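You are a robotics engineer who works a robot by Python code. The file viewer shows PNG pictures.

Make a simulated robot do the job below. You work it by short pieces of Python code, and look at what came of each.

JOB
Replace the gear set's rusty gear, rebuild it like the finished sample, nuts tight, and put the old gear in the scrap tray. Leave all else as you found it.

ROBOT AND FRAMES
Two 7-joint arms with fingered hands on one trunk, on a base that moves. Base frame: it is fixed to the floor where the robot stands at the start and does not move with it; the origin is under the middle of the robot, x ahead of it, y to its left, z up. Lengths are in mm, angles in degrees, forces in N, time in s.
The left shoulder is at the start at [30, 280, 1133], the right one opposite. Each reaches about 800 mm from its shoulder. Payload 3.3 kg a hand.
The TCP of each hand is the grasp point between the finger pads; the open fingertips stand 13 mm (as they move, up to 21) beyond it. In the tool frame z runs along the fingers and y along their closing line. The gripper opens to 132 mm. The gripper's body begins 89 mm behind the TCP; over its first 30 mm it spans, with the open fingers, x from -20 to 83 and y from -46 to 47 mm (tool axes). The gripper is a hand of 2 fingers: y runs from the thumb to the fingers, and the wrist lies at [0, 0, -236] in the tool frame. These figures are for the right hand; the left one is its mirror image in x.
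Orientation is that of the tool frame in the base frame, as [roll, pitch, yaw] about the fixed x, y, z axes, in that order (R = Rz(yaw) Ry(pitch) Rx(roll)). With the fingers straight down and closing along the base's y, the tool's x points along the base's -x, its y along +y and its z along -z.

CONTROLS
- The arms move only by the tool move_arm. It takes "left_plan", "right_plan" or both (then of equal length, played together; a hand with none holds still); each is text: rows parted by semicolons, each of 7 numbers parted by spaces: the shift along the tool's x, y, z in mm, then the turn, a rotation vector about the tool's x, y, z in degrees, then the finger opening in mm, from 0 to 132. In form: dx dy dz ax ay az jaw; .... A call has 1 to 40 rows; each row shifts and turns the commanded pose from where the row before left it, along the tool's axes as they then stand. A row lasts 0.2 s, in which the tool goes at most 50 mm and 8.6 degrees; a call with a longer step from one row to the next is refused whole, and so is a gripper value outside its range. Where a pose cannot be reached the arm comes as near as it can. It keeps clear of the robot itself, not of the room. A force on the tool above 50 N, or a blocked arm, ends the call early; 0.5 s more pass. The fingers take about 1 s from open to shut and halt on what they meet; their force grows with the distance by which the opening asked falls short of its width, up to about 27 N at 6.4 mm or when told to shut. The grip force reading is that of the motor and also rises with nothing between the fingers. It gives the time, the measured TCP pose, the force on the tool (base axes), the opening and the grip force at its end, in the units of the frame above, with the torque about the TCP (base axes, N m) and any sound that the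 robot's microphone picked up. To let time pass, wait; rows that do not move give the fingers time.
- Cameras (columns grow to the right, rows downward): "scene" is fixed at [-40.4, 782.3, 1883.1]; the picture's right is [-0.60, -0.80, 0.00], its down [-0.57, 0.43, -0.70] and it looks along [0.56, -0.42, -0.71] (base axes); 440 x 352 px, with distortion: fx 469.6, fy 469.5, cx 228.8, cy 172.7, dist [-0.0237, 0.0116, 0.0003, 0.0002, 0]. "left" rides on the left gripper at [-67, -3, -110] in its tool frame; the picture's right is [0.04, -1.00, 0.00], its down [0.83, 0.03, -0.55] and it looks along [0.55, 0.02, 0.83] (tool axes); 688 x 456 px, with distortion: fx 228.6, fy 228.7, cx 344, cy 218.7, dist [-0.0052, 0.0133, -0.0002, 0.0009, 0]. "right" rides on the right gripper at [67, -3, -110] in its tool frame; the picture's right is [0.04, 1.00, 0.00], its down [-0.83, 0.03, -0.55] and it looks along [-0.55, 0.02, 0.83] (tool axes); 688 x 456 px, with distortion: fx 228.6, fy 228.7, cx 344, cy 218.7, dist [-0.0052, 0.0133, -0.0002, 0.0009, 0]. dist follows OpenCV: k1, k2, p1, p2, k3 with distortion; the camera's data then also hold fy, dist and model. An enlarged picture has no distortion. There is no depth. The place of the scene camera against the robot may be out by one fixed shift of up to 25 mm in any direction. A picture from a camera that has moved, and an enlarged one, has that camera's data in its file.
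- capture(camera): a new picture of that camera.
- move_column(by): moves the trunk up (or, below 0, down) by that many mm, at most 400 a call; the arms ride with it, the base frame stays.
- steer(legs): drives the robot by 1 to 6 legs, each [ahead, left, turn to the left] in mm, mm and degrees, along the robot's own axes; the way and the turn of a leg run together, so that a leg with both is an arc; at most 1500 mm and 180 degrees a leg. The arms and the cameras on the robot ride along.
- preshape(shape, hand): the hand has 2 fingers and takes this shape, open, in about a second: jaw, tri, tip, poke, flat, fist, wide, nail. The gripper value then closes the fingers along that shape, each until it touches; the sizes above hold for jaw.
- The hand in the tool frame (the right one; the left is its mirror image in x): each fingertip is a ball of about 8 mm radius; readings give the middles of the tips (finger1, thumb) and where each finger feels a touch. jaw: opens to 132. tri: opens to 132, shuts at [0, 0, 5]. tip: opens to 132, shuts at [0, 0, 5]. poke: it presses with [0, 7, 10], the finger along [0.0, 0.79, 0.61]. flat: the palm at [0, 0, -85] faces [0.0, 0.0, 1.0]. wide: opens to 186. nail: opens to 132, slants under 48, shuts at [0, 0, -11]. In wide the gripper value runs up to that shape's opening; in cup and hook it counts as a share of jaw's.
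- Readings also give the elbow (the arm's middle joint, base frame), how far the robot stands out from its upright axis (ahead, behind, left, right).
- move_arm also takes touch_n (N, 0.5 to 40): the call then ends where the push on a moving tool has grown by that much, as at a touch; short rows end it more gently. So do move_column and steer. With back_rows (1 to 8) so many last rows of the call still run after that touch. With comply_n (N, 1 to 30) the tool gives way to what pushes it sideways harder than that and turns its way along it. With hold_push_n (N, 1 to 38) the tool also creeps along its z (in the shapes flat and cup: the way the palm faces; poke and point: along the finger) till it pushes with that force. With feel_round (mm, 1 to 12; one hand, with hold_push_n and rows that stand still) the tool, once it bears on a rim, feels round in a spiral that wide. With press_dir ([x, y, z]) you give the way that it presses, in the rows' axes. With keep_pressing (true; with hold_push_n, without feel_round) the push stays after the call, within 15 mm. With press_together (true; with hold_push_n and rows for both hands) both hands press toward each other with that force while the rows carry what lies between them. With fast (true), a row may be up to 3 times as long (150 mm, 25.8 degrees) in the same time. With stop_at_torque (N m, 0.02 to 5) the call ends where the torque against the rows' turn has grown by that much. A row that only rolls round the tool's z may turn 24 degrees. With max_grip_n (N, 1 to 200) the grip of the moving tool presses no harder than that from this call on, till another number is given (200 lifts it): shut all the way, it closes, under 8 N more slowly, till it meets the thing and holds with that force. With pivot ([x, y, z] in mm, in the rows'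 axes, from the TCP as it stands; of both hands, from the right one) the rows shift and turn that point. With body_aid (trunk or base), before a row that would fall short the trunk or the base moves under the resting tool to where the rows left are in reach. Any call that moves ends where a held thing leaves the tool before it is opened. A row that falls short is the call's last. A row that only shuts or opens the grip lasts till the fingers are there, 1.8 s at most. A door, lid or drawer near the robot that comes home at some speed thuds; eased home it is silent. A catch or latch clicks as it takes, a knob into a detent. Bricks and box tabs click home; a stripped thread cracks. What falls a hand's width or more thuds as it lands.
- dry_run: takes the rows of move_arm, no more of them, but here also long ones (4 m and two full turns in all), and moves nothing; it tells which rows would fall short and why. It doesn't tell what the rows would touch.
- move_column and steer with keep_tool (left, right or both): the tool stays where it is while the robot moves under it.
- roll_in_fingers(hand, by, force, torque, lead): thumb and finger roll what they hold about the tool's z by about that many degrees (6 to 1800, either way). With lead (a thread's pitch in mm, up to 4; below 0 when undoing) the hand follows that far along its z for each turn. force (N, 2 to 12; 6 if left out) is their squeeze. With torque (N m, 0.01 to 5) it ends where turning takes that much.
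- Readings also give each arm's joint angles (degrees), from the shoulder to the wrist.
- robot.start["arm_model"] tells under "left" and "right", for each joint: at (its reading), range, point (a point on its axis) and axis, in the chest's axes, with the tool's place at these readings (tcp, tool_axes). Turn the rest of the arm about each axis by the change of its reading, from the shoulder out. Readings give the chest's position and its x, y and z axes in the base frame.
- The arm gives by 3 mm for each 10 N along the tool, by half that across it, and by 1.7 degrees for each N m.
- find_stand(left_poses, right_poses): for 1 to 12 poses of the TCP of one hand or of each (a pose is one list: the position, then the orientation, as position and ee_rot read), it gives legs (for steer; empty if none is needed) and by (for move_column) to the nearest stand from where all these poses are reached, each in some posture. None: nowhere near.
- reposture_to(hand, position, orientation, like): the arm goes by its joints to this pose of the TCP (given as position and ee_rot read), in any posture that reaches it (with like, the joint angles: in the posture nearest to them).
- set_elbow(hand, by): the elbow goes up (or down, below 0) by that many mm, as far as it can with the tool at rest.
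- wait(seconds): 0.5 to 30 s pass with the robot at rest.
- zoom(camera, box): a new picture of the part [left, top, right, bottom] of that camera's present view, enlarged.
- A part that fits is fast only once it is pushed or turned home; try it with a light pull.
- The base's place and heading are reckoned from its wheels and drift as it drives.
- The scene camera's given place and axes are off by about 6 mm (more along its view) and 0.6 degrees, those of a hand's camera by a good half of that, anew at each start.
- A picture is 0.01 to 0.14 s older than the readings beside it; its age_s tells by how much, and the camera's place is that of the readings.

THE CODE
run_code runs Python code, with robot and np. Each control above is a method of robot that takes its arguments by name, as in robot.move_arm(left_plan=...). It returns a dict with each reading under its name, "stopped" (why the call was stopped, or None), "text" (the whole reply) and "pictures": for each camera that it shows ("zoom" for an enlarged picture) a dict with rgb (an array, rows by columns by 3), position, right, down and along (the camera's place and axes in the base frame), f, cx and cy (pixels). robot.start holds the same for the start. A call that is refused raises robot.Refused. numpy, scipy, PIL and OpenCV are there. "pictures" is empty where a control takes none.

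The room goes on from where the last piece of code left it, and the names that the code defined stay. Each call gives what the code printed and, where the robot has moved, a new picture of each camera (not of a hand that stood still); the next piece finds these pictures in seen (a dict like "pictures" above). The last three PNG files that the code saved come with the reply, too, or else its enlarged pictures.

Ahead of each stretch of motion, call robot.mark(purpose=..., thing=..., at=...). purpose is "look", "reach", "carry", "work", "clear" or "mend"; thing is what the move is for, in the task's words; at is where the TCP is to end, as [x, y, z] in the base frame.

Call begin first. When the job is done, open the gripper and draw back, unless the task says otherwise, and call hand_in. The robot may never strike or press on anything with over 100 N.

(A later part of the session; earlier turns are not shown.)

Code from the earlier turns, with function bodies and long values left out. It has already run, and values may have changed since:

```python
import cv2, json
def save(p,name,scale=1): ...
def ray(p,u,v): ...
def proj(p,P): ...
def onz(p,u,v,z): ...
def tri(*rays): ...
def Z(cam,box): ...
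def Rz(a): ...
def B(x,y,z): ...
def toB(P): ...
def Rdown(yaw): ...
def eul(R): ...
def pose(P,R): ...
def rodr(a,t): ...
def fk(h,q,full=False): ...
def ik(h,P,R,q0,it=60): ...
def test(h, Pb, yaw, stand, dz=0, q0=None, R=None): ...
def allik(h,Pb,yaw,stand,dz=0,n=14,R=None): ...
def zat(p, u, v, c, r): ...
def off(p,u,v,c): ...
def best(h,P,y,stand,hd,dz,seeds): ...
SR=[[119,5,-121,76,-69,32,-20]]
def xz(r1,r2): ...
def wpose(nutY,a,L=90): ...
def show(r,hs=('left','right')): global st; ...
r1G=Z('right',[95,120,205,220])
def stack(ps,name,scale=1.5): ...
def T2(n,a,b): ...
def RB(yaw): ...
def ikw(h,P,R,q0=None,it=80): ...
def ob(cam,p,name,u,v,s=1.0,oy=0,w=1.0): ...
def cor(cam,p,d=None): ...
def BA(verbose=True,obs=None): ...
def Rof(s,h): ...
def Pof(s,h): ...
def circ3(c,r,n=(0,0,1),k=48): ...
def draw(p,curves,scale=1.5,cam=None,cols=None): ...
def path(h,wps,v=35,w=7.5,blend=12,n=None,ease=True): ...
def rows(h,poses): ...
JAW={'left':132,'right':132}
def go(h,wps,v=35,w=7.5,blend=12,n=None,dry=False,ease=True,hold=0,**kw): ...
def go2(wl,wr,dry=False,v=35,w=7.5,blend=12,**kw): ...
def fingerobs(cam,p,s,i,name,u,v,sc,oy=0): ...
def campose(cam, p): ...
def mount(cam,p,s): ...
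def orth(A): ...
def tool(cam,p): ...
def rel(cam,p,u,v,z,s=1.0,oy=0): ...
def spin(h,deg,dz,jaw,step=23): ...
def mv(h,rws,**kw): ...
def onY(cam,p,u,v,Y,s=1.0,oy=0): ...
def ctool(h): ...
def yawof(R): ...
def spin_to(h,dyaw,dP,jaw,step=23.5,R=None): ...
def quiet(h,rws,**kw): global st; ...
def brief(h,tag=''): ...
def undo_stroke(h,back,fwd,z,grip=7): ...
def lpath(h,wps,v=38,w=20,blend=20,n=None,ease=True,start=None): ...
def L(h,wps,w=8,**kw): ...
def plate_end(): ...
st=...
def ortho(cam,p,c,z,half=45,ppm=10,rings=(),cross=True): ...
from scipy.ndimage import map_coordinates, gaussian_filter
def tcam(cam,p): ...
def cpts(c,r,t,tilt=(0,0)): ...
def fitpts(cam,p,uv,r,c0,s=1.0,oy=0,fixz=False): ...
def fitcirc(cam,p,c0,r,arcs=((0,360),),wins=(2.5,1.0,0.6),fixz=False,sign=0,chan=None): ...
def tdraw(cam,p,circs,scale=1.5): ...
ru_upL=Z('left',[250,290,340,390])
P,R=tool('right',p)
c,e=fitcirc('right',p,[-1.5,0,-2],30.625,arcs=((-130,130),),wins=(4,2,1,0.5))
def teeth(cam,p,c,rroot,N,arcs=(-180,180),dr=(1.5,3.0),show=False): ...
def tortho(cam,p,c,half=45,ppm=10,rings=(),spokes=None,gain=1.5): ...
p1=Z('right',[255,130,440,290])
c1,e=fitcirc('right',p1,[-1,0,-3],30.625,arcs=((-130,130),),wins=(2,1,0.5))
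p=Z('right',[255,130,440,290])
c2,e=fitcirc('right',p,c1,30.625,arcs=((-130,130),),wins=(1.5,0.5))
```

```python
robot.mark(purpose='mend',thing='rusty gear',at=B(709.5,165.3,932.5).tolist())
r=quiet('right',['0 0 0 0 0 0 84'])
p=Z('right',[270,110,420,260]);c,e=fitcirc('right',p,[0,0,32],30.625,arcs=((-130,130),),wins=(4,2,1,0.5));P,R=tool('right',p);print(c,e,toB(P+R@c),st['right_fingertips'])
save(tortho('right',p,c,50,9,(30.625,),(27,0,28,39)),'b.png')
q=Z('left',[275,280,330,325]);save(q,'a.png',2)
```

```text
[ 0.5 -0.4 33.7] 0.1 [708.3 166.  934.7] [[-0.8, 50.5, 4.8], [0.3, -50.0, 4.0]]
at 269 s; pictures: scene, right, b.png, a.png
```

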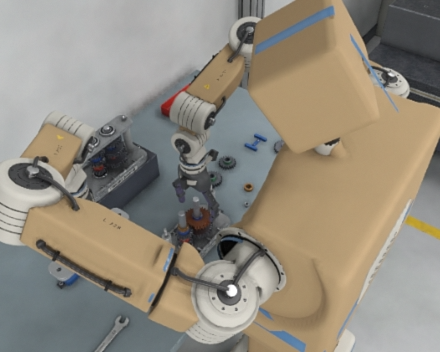

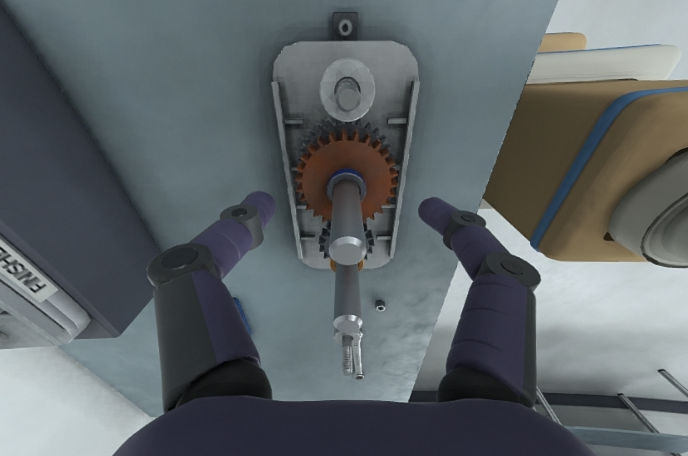

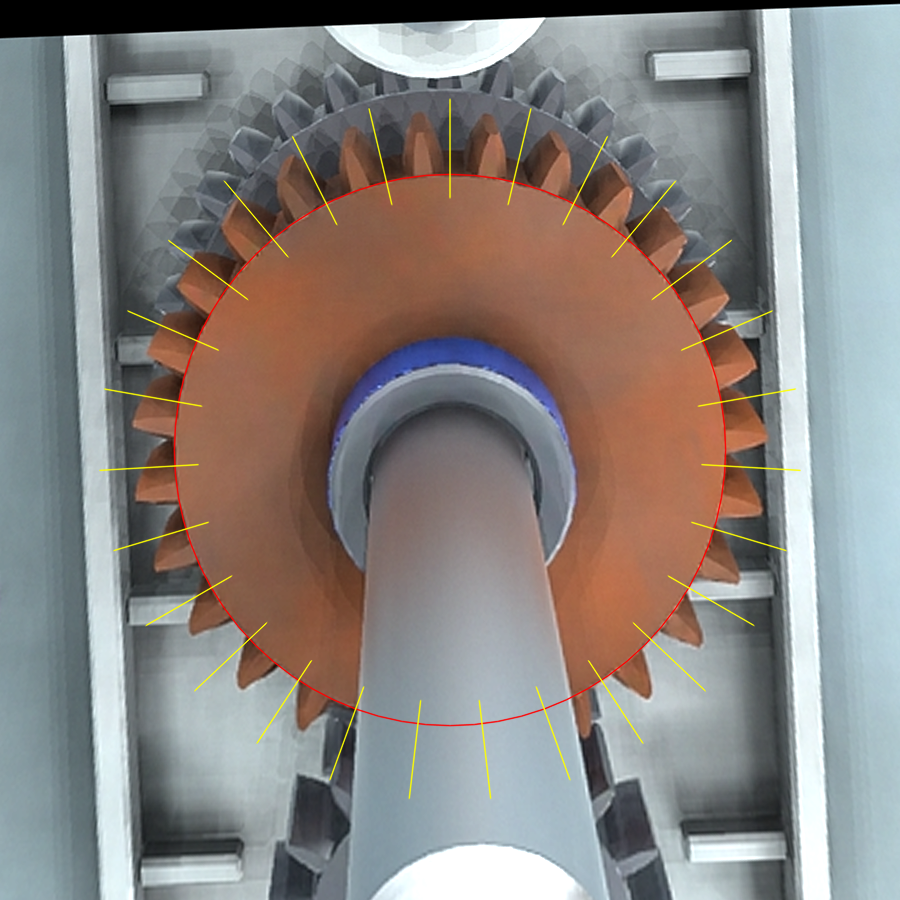

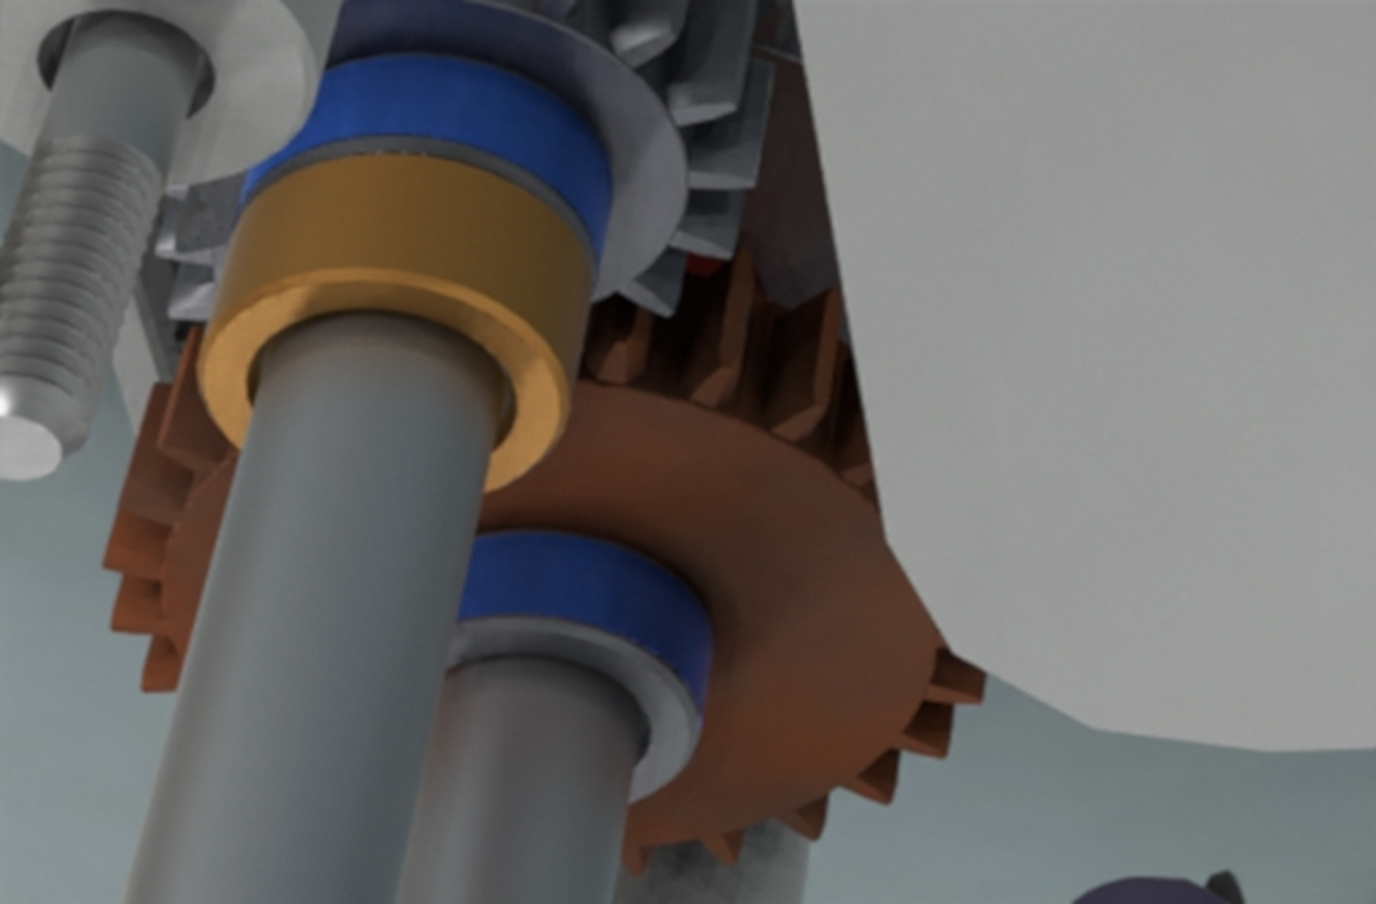

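```python
r=quiet('right',['-0.9 0 8 0 0 0.3 84','-0.9 0 14 0 0 0.3 84','-0.8 -0.1 10 0 0 0.3 82','0 0 4 0 0 0 80']);brief('right')
p=Z('right',[255,130,440,290]);c,e=fitcirc('right',p,[3,0,-2.5],30.625,arcs=((-130,130),),wins=(4,2,1,0.5));print(c,e)
d=c-np.array([3.2,-0.4,-2.5]);d=np.clip(d,-3,3)
r=quiet('right',['%.1f %.1f %.1f 0 0 0 78'%tuple(d),'0 0 0 0 0 0 0'],max_grip_n=200);brief('right');print(st['right_fingertips'])
def gfit(c0,r,box=[255,130,440,290],arcs=((-130,130),),wins=(2,1,0.5)):
    p=Z('right',box);c,e=fitcirc('right',p,c0,r,arcs=arcs,wins=wins);print('   gear in hand',np.round(c,2).tolist(),e);return p,c
p1,c1=gfit([3,0,-2.5],30.625)
r=quiet('right',['0 0 -3 0 0 0 0']+['0 0 -4 0 0 0 0']*3,touch_n=12);brief('right');print(st['right_fingertips'])
p2,c2=gfit(c1,30.625)
st=robot.wait(seconds=1.5);brief('right');print(st['right_mean force'])
p3,c3=gfit(c2,30.625)
save(np.vstack([tdraw('right',p1,[(c1,30.625)],1.2),tdraw('right',p3,[(c3,30.625)],1.2)]),'a.png');save(Z('left',[255,280,335,345]),'b.png',1.5)
```

```text
t 270.1 [709.1 170.3 930.8] yaw 86 q7 9.4 F [ 1.2  0.  -0.1] Tz 0.0 open 81.5 gf 0.1 None []
[ 3.  -0.6 -4.5] 0.11
 t 271.4 [709.4 171.  930.4] yaw 86 q7 9.4 F [-0.4  0.2 -0.2] Tz -0.02 open 62.7 gf 26.9 [[1.1, 34.1, 4.6], [-0.4, -36.0, 4.3]] []
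[[-0.3, 39.1, 4.8], [0.5, -41.9, 4.0]]
   gear in hand [3.21, -0.99, -3.21] 0.11
 t 272.6 [709.4 169.6 946.3] yaw 86 q7 10.0 F [ 0.2  0.6 -2.7] Tz -0.02 open 61.9 gf 27.0 [[-0.4, 34.9, 4.9], [0.0, -35.8, 3.8]] []
[[-0.3, 39.1, 4.8], [-0.7, -40.2, 4.6]]
   gear in hand [3.57, -0.35, -3.45] 0.13
 t 274.1 [709.5 169.7 946.2] yaw 86 q7 10.0 F [-0.2 -0.2 -3.6] Tz -0.02 open 61.9 gf 27.4 [[-0.5, 34.7, 5.1], [0.0, -35.5, 3.6]] []
[0.03, -0.16, -3.04]
   gear in hand [3.53, -0.33, -3.38] 0.1
at 274 s; pictures: scene, right, a.png, b.png
```

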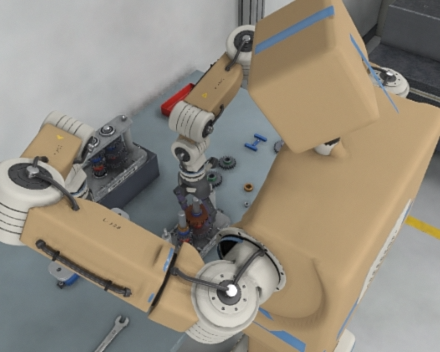

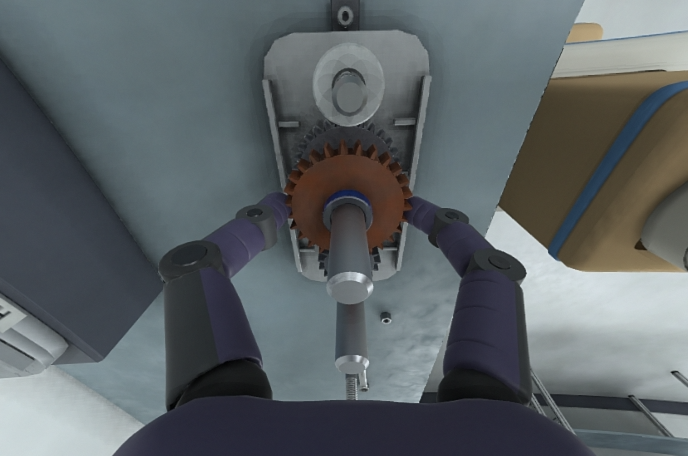

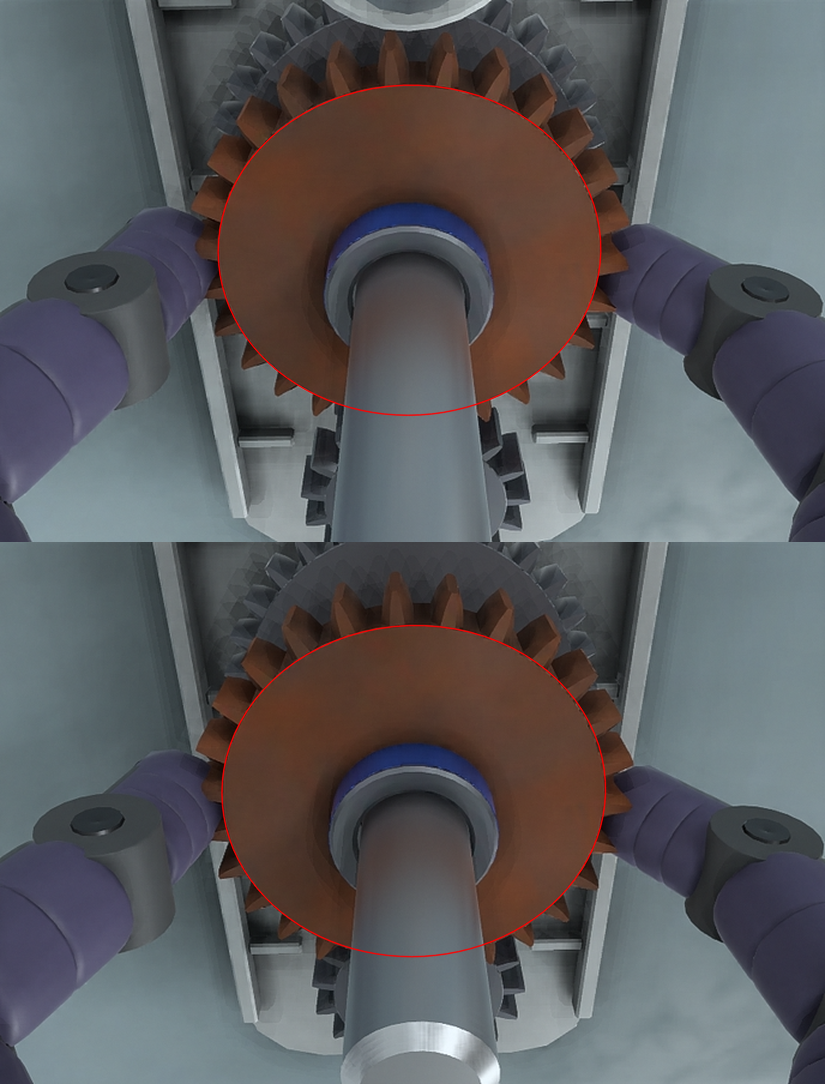

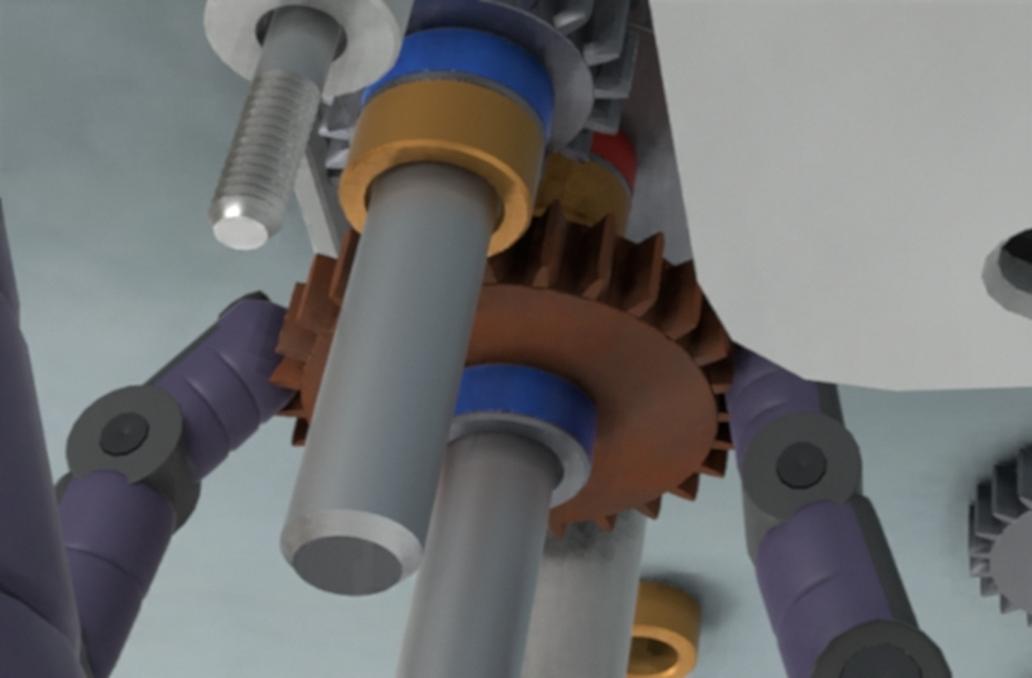

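```python
robot.mark(purpose='carry',thing='rusty gear',at=B(685,-140,874).tolist())
c=c3
for k in range(2):
    r=quiet('right',['0 0 -4.5 0 0 0 0']*6,touch_n=3);brief('right')
    p,c=gfit(c,30.625)
    if r['stopped'] or c[2]>-2.3: break
save(tdraw('right',p,[(c,30.625)],1.3),'a.png');save(Z('left',[255,310,335,375]),'b.png',1.5)
```

```text
t 275.7 [710.5 169.1 976.3] yaw 86 q7 11.1 F [ 0.1  0.6 -3.7] Tz 0.06 open 61.9 gf 27.4 [[-0.1, 34.3, 5.3], [0.5, -36.6, 3.9]] []
   gear in hand [3.49, -0.31, -3.38] 0.09
 t 277.3 [ 709.6  170.1 1000.3] yaw 86 q7 11.8 F [ 0.5  0.3 -3.9] Tz 0.01 open 61.9 gf 26.7 [[-0.4, 34.5, 4.7], [0.2, -36.4, 3.6]] []
   gear in hand [3.55, -0.3, -3.37] 0.13
at 277 s; pictures: scene, right, a.png, b.png
```

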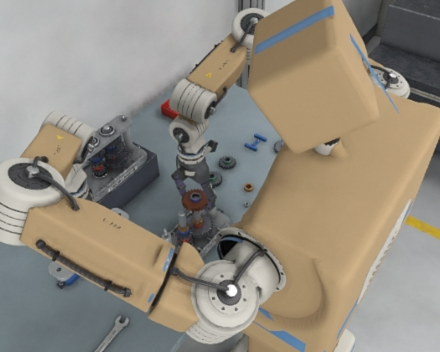

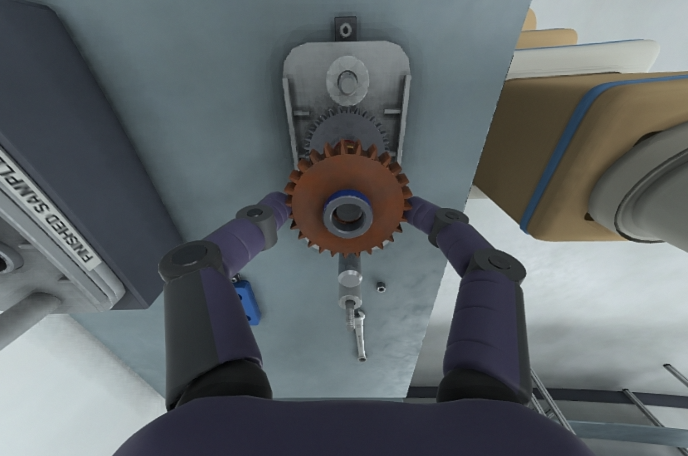

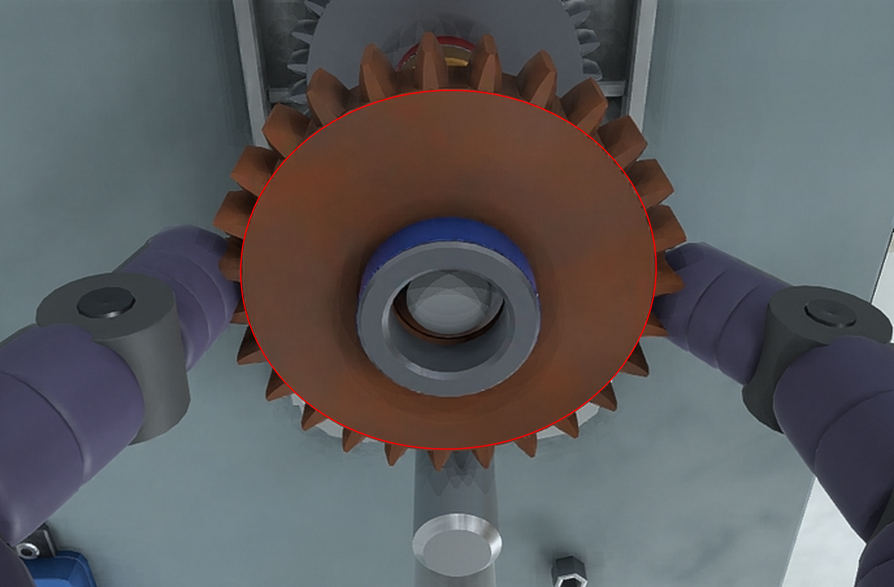

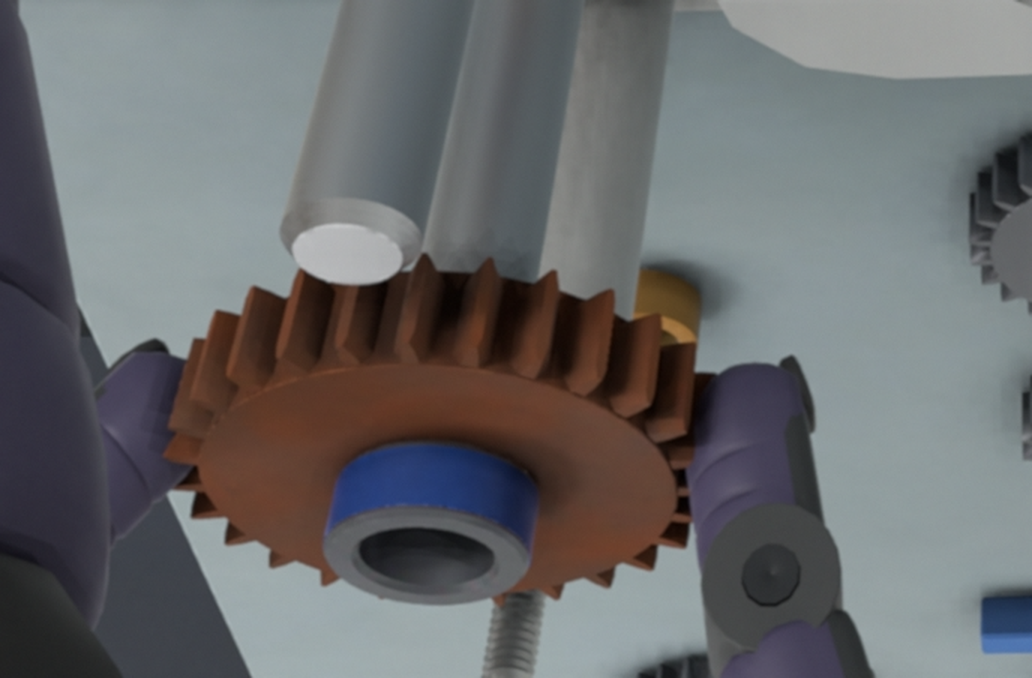

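```python
r=quiet('right',['0 0 -3 0 0 0 0']*5+['0 0 -1 0 0 0 0'],touch_n=3);brief('right')
ru_up,c=gfit(c,30.625,arcs=((0,360),));ru_upL=Z('left',[255,310,335,375]);ru_up_full=robot.capture(camera='right')['pictures']['right']
save(tdraw('right',ru_up,[(c,30.625)],1.3),'a.png');save(ru_upL,'b.png',1.5)
```

```text
t 279.0 [ 709.3  168.9 1017.2] yaw 86 q7 12.2 F [ 0.3  0.7 -3.3] Tz 0.03 open 61.9 gf 27.5 [[-0.7, 34.8, 5.1], [-1.1, -35.8, 3.9]] []
   gear in hand [3.75, -0.42, -4.04] 0.21
at 279 s; pictures: scene, right, a.png, b.png
```

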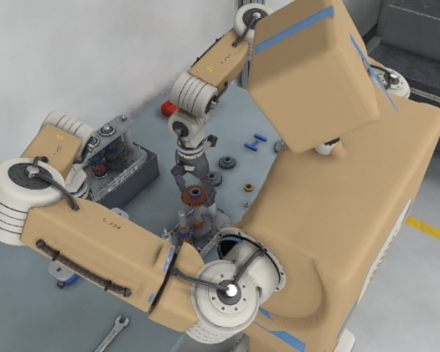

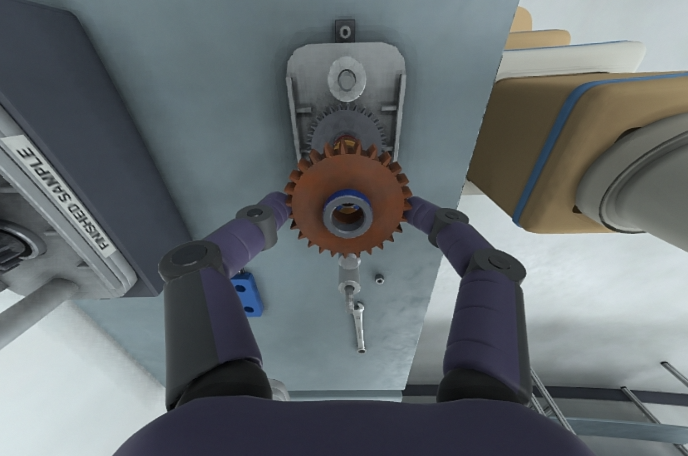

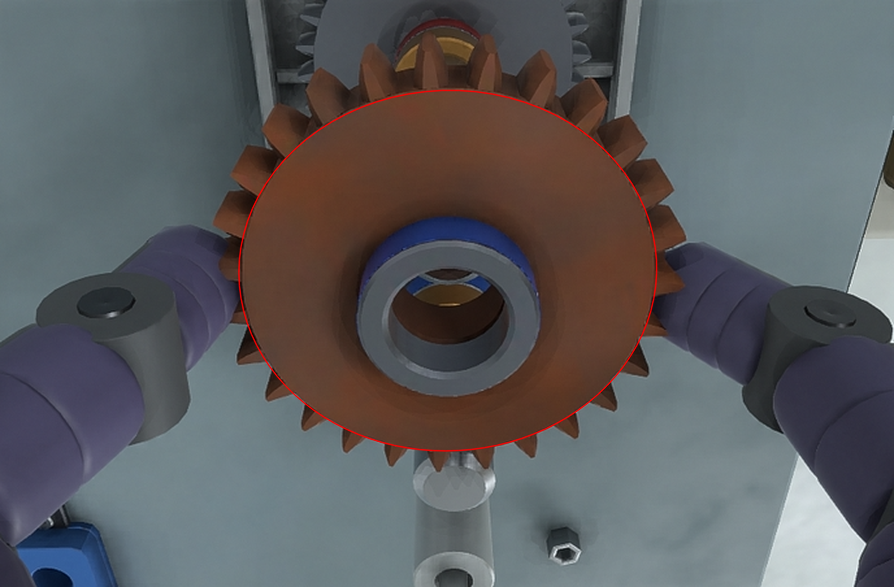

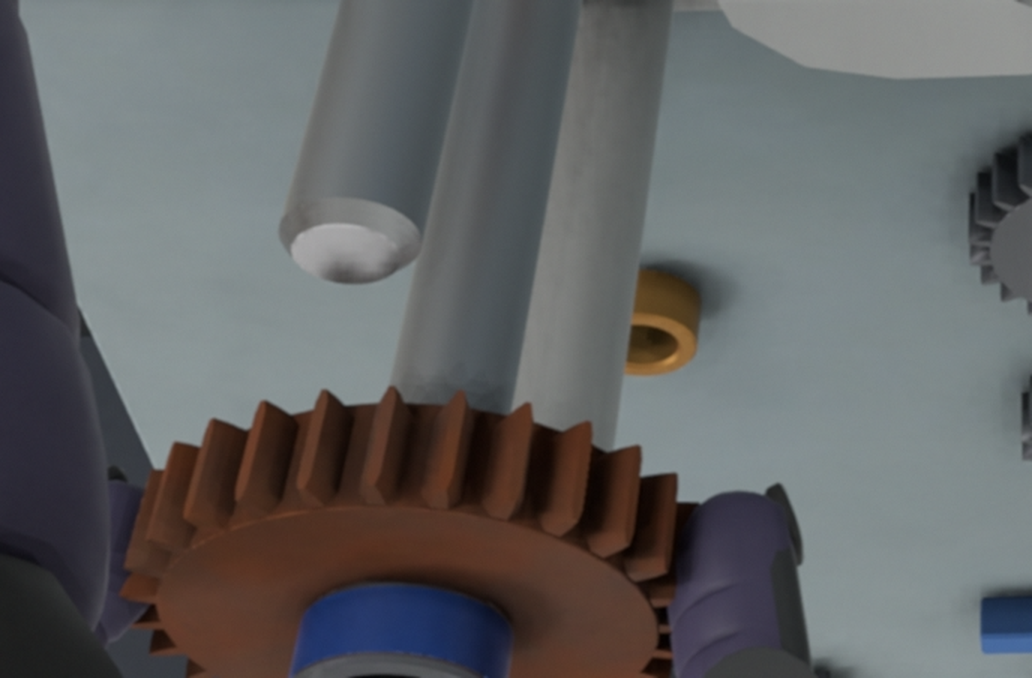

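```python
save(r1G,'a.png',1.6)
lH=Z('left',[325,355,370,392]);save(lH,'b.png',1.3)
```

```text
at 279 s; pictures: a.png, b.png
```

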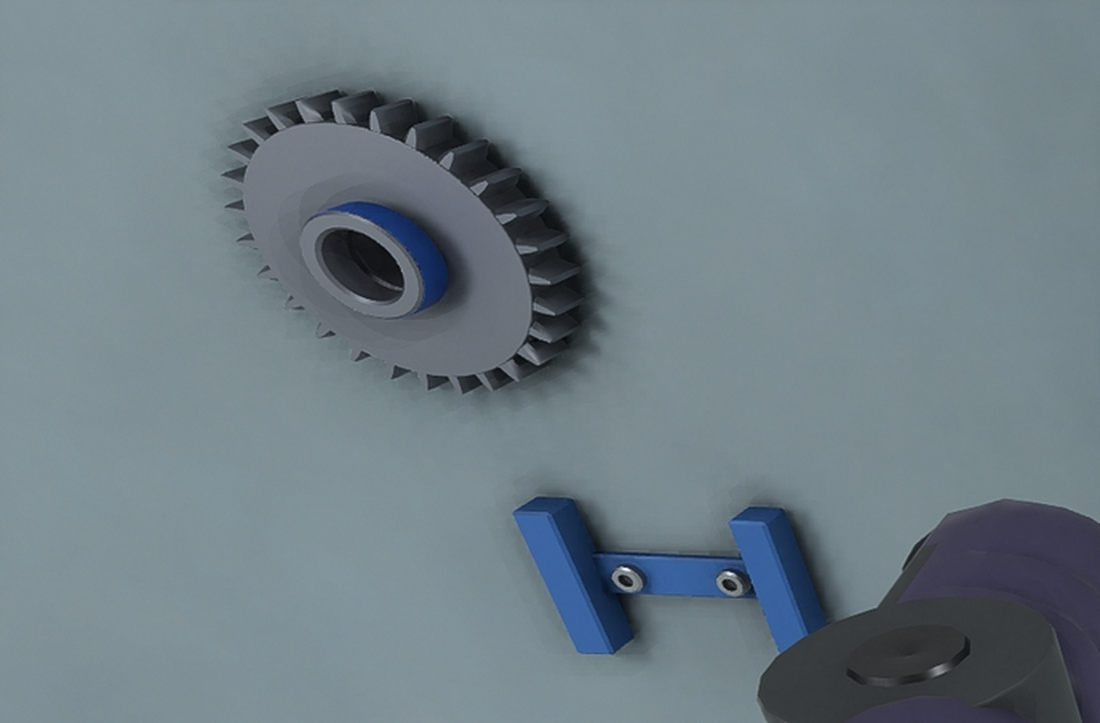

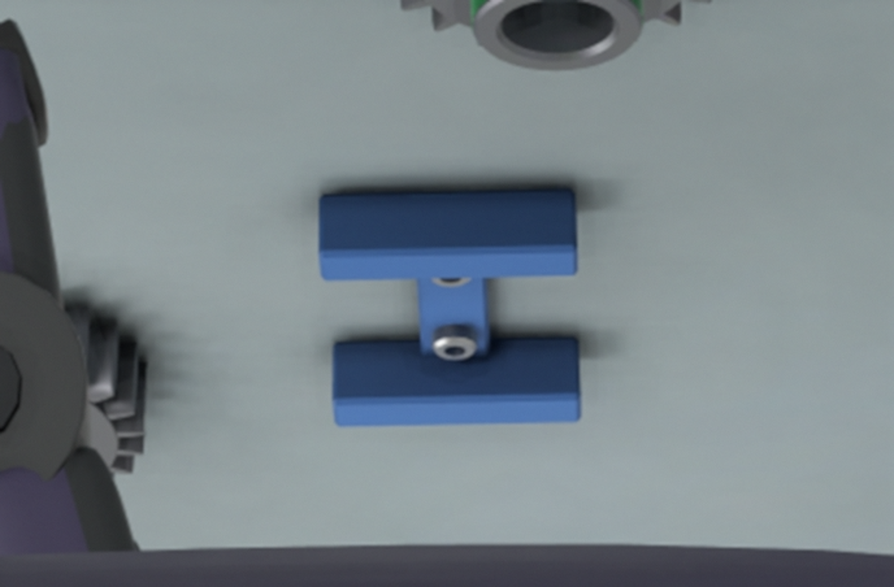

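```python
def rr(cam,p,u,v,s=1.0,oy=0): return ray(cor(cam,p),(u+.5)/s-.5,(v-oy+.5)/s-.5)
for n,a,b in (('screw',(626,578),(454,346)),('farbar near end outer',(514,514),(337,424)),('farbar near end inner',(549,514),(335,398)),('farbar far end outer',(578,654),(579,420)),('nearbar near end',(763,522),(322,252))):
    P,e=tri(rr('right',r1G,*a,1.6),rr('left',lH,*b,1.3));print(n,toB(P),e)
print(rel('right',r1G,731,583,866,1.6)[1],rel('right',r1G,626,578,866,1.6)[1],rel('right',r1G,362,264,882,1.6)[1])
c=rel('right',r1G,362,264,882,1.6)[1]
save(ortho('right',r1G,c,874,45,10,(30.625,36.25)),'a.png')
print(best('right',(783,-228,885),90,(369,214),0,175,SR),best('right',(695,-258,875),90,(369,214),0,175,SR))
```

```text
screw [ 780.7 -234.7  868. ] [0.2, 0.2]
farbar near end outer [ 759.4 -251.8  873.2] [0.0, 0.0]
farbar near end inner [ 759.4 -243.4  872.4] [0.1, 0.1]
farbar far end outer [ 802.4 -252.7  873.1] [0.0, 0.0]
nearbar near end [ 760.  -188.6  872. ] [0.3, 0.3]
[ 782.1 -208.2  866. ] [ 781.7 -236.3  866. ] [ 689.7 -251.1  882. ]
(np.float64(16.871885395099), array([  84.1,   49.4, -105.8,   71.8,  -67.1,    1.5,  -66.5])) (np.float64(17.740265668664065), array([ 76.4,  67.5, -99. ,  93.3, -66.3,  -7.5, -65.3]))
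at 279 s; pictures: a.png
```

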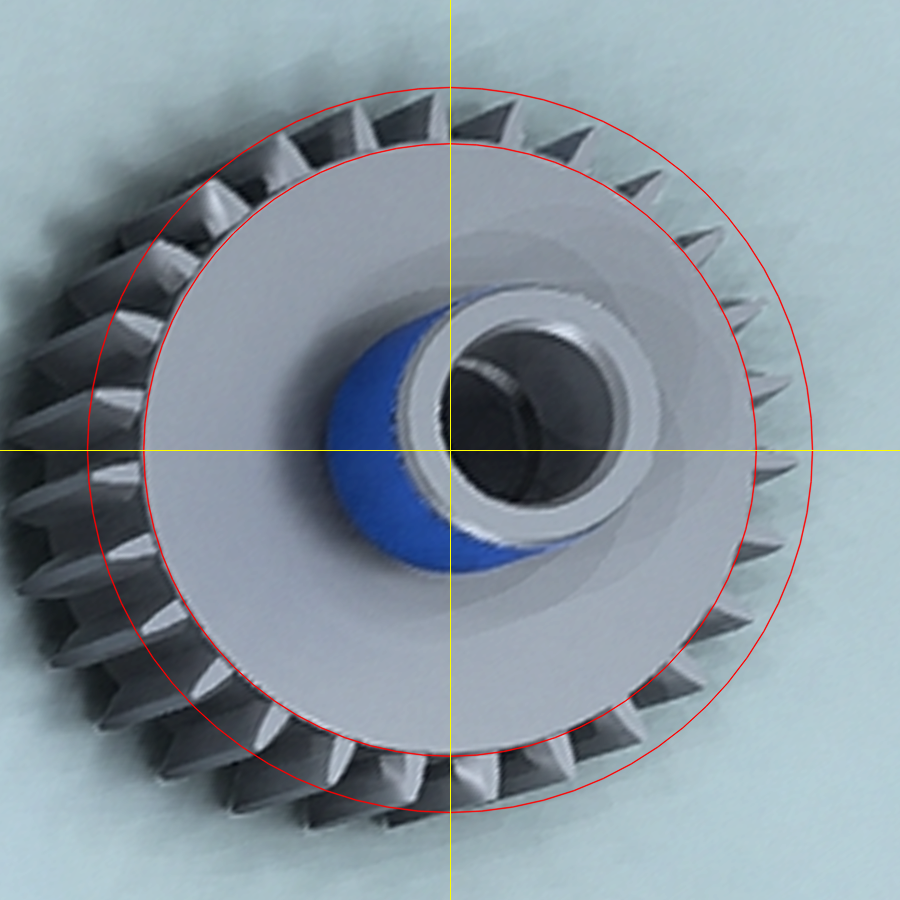

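```python
robot.mark(purpose='carry',thing='rusty gear',at=B(782,-217,881).tolist())
r=L('right',[(712,160,1030,85,0),(745,20,1028,80,0),(782,-217,945,70,0),(782,-217,897,70,0)],v=[10,28,28,18],blend=25)
p,c=gfit([3.6,-0.4,-3.7],30.625,arcs=((0,360),));save(tdraw('right',p,[(c,30.625)],1.3),'a.png')
```

```text
t 284.0 [ 781.6 -215.2  894.4] yaw 70 q7 -36.5 F [-0.3 -0.1 -3. ] Tz 0.0 open 61.8 gf 27.0 [[0.2, 35.0, 4.9], [0.1, -35.8, 4.2]] []
   gear in hand [3.88, -0.53, -4.59] 0.29
at 284 s; pictures: scene, right, a.png
```

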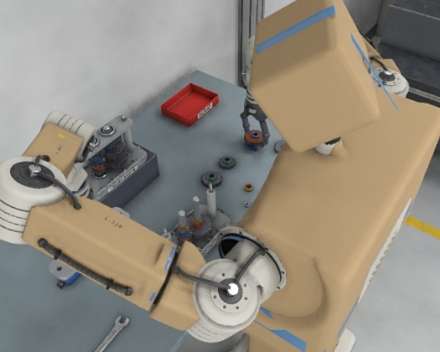

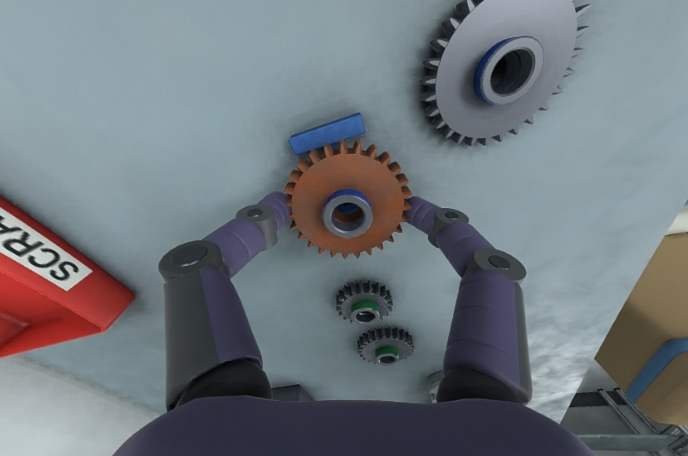

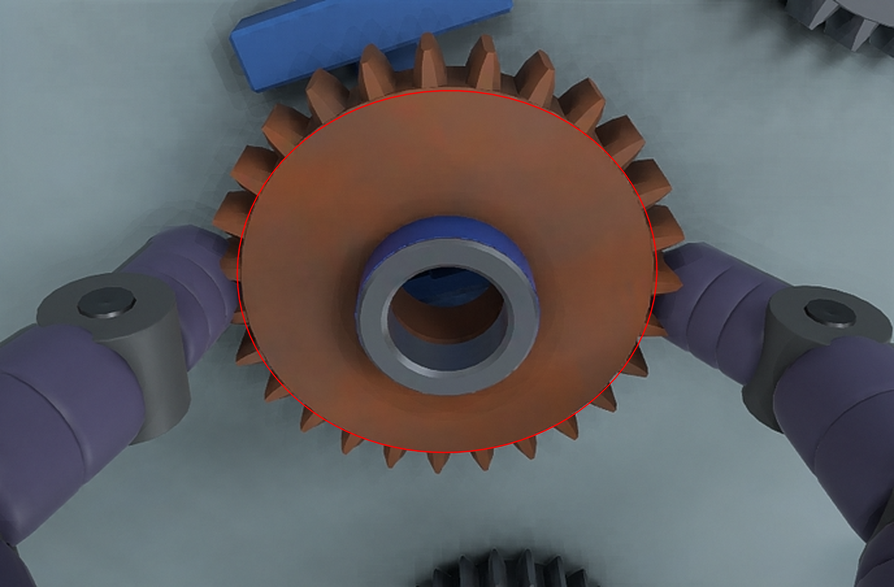

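```python
ph=Z('right',[280,100,380,166]);NG=Z('right',[405,0,605,155])
P,R=tool('right',p);g=toB(P+R@np.array([3.6,-0.4,0]));print(g)
a=rel('right',p,233,38,872.5,1.3)[1];b=rel('right',p,252,91,872.5,1.3)[1];print(a,b)
Hc=np.array([(a[0]+b[0])/2-21.5,(a[1]+b[1])/2+27.5]);print(Hc)
d=np.clip(Hc-g[:2],-4,4);t=toB(P)
r=L('right',[(t[0]+d[0],t[1]+d[1],886,70,0),(t[0]+d[0],t[1]+d[1],874,70,0)],v=4,blend=0,ease=False,touch_n=4)
save(NG,'b.png',1.5)
```

```text
[ 780.7 -218.7  894.4]
[ 802.6 -257.8  872.5] [ 803.3 -249.4  872.5]
[ 781.4 -226.1]
STOP stopped in row 6 (right hand): the force on the tool changed by as much as was asked; the commanded pose now lies on the row's line, as far along as the tool got
 t 285.9 [ 781.6 -218.8  881. ] yaw 70 q7 -37.6 F [ 0.  -0.2 -2. ] Tz -0.01 open 61.8 gf 26.7 [[-0.2, 34.8, 4.3], [0.1, -35.9, 4.2]] []
at 286 s; pictures: scene, right, b.png
```

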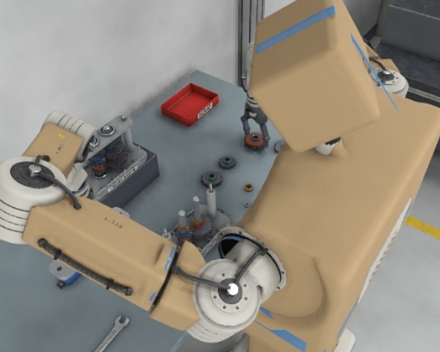

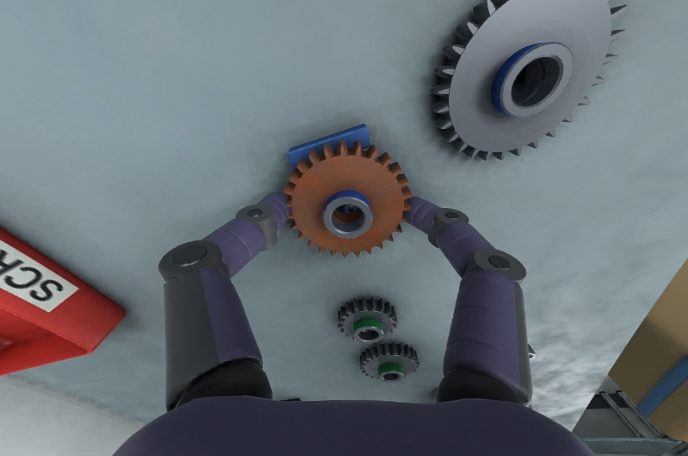

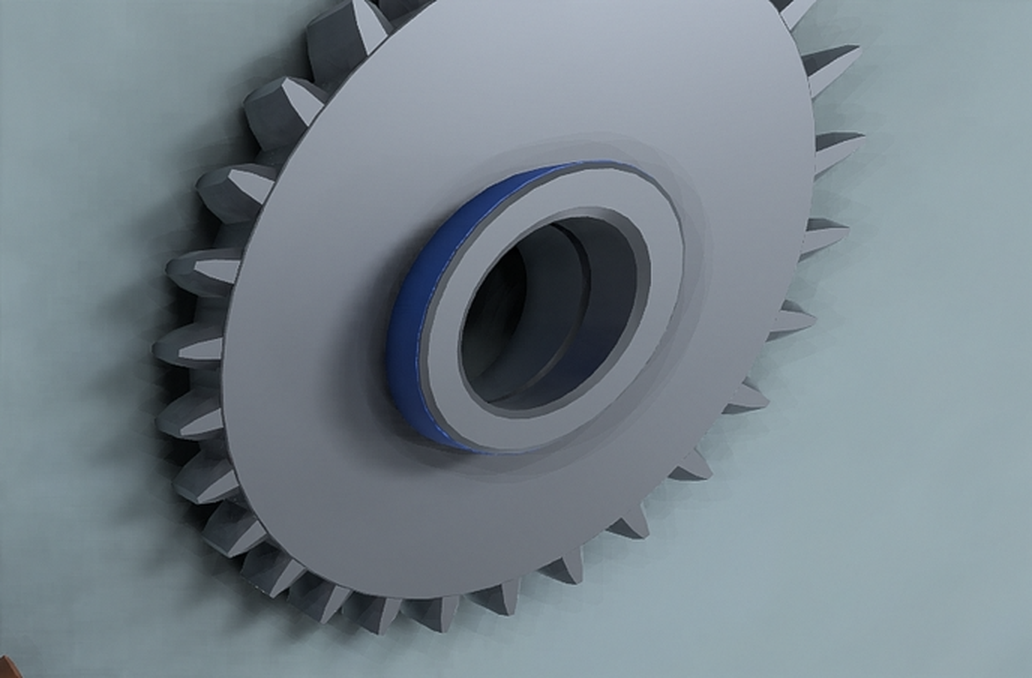

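```python
robot.mark(purpose='clear',thing='rusty gear',at=B(782,-219,915).tolist())
r=quiet('right',['0 0 0.5 0 0 0 82'])
p,c=gfit([3.6,-0.4,-3.5],30.625,arcs=((0,360),),wins=(3,1,0.5));P,R=tool('right',p);RU_PARK=toB(P+R@c);print(RU_PARK)
c0,e=fitpts('right',NG,[(222,370),(260,210),(380,60),(815,150),(760,350),(600,540),(400,598),(260,520)],30.625,[60,75,20],1.5);print(c0,e)
P,R=tool('right',NG);NEW=toB(P+R@c0);print(NEW)
save(ortho('right',NG,NEW,NEW[2],45,10,(30.625,36.25)),'b.png');save(tdraw('right',p,[(c,30.625)],1.2),'a.png')
```

```text
gear in hand [2.89, 0.01, -4.69] 0.08
[ 782.8 -222.7  883.5]
[68.3 71.6 22. ] [ 0.2  0.6 -0.6  0.1 -0.2  0.5 -0.4 -0.2]
[ 691.  -254.9  872.3]
at 287 s; pictures: scene, right, b.png, a.png
```

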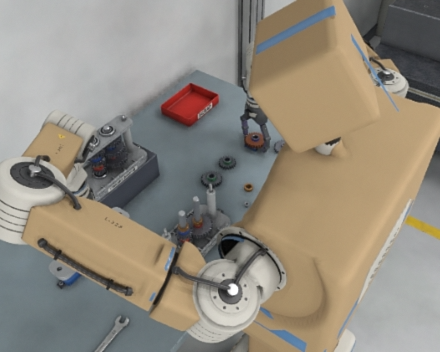

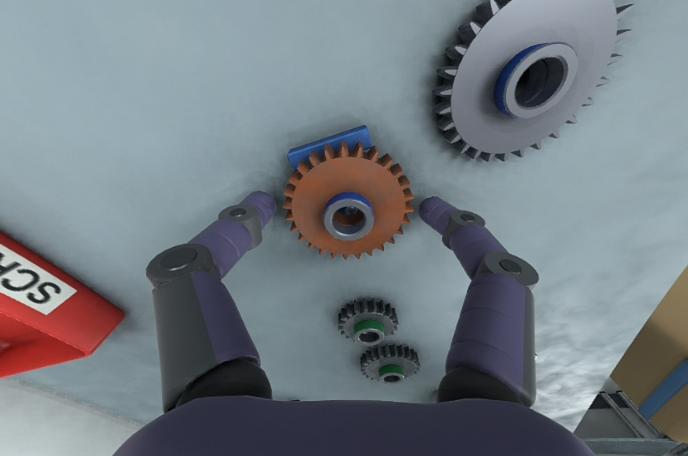

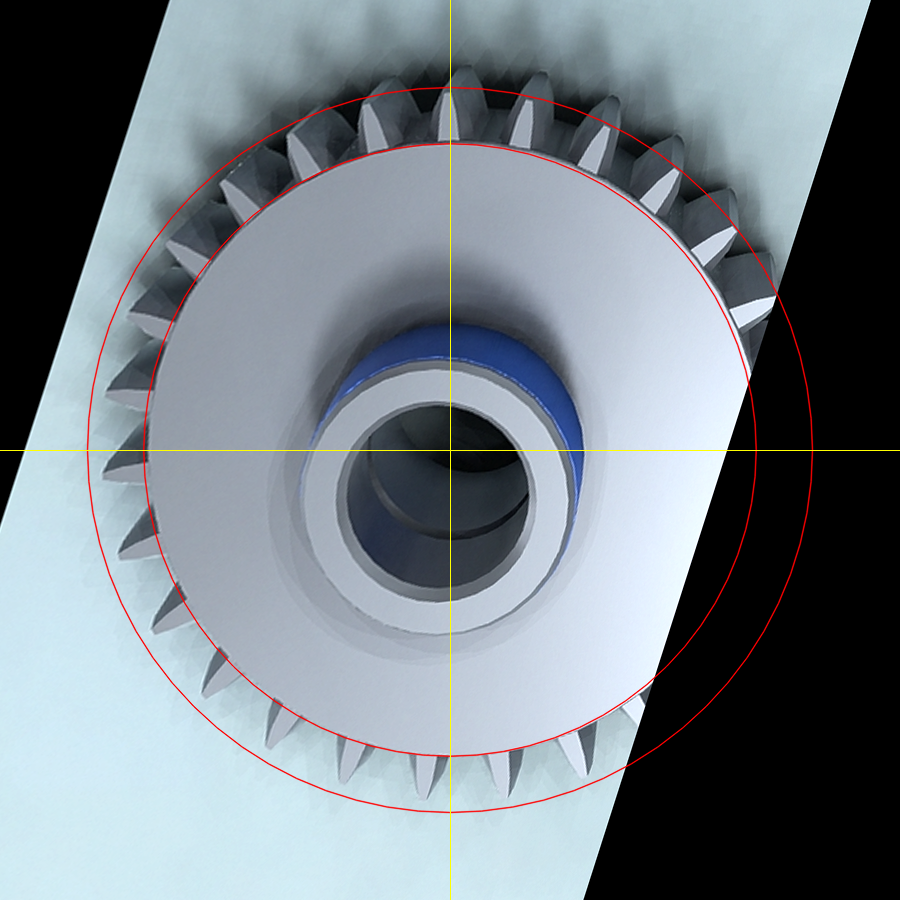

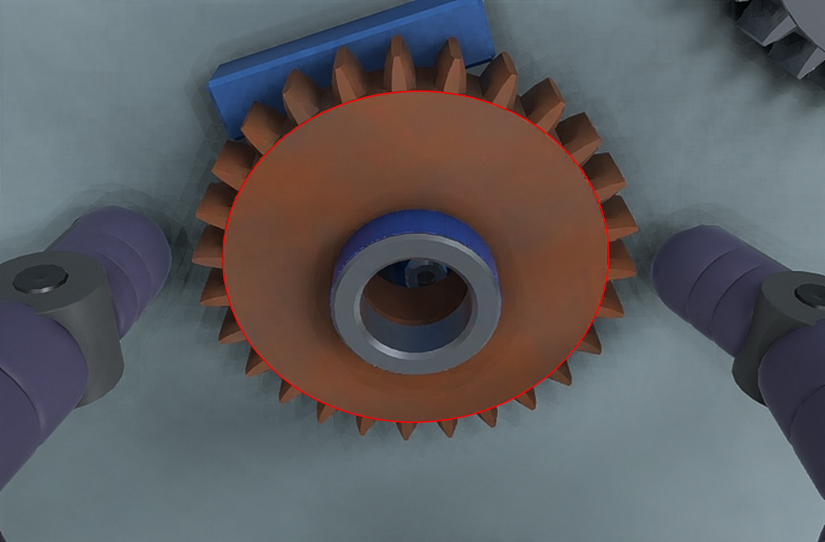

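```python
robot.mark(purpose='reach',thing='new gear',at=B(693,-252.3,873).tolist())
r=L('right',[(None,None,915,70,84),(693,-252.3,915,53.3,86),(693,-252.3,880,53.3,84)],v=[18,28,14],blend=14)
p,c=gfit([3.3,0,6],30.625,arcs=((0,360),),wins=(5,2,1,0.5))
save(tortho('right',p,c,50,9,(30.625,),(27,6.67,28,39)),'b.png');print(st['right_fingertips'])
```

```text
t 289.6 [ 691.9 -252.6  879.7] yaw 53 q7 -22.3 F [ 0.4 -0.2 -0.3] Tz 0.04 open 84.7 gf 0.2 None []
   gear in hand [4.73, -1.56, 6.62] 0.06
[[0.4, 50.5, 4.5], [0.7, -50.9, 4.8]]
at 290 s; pictures: scene, right, b.png
```

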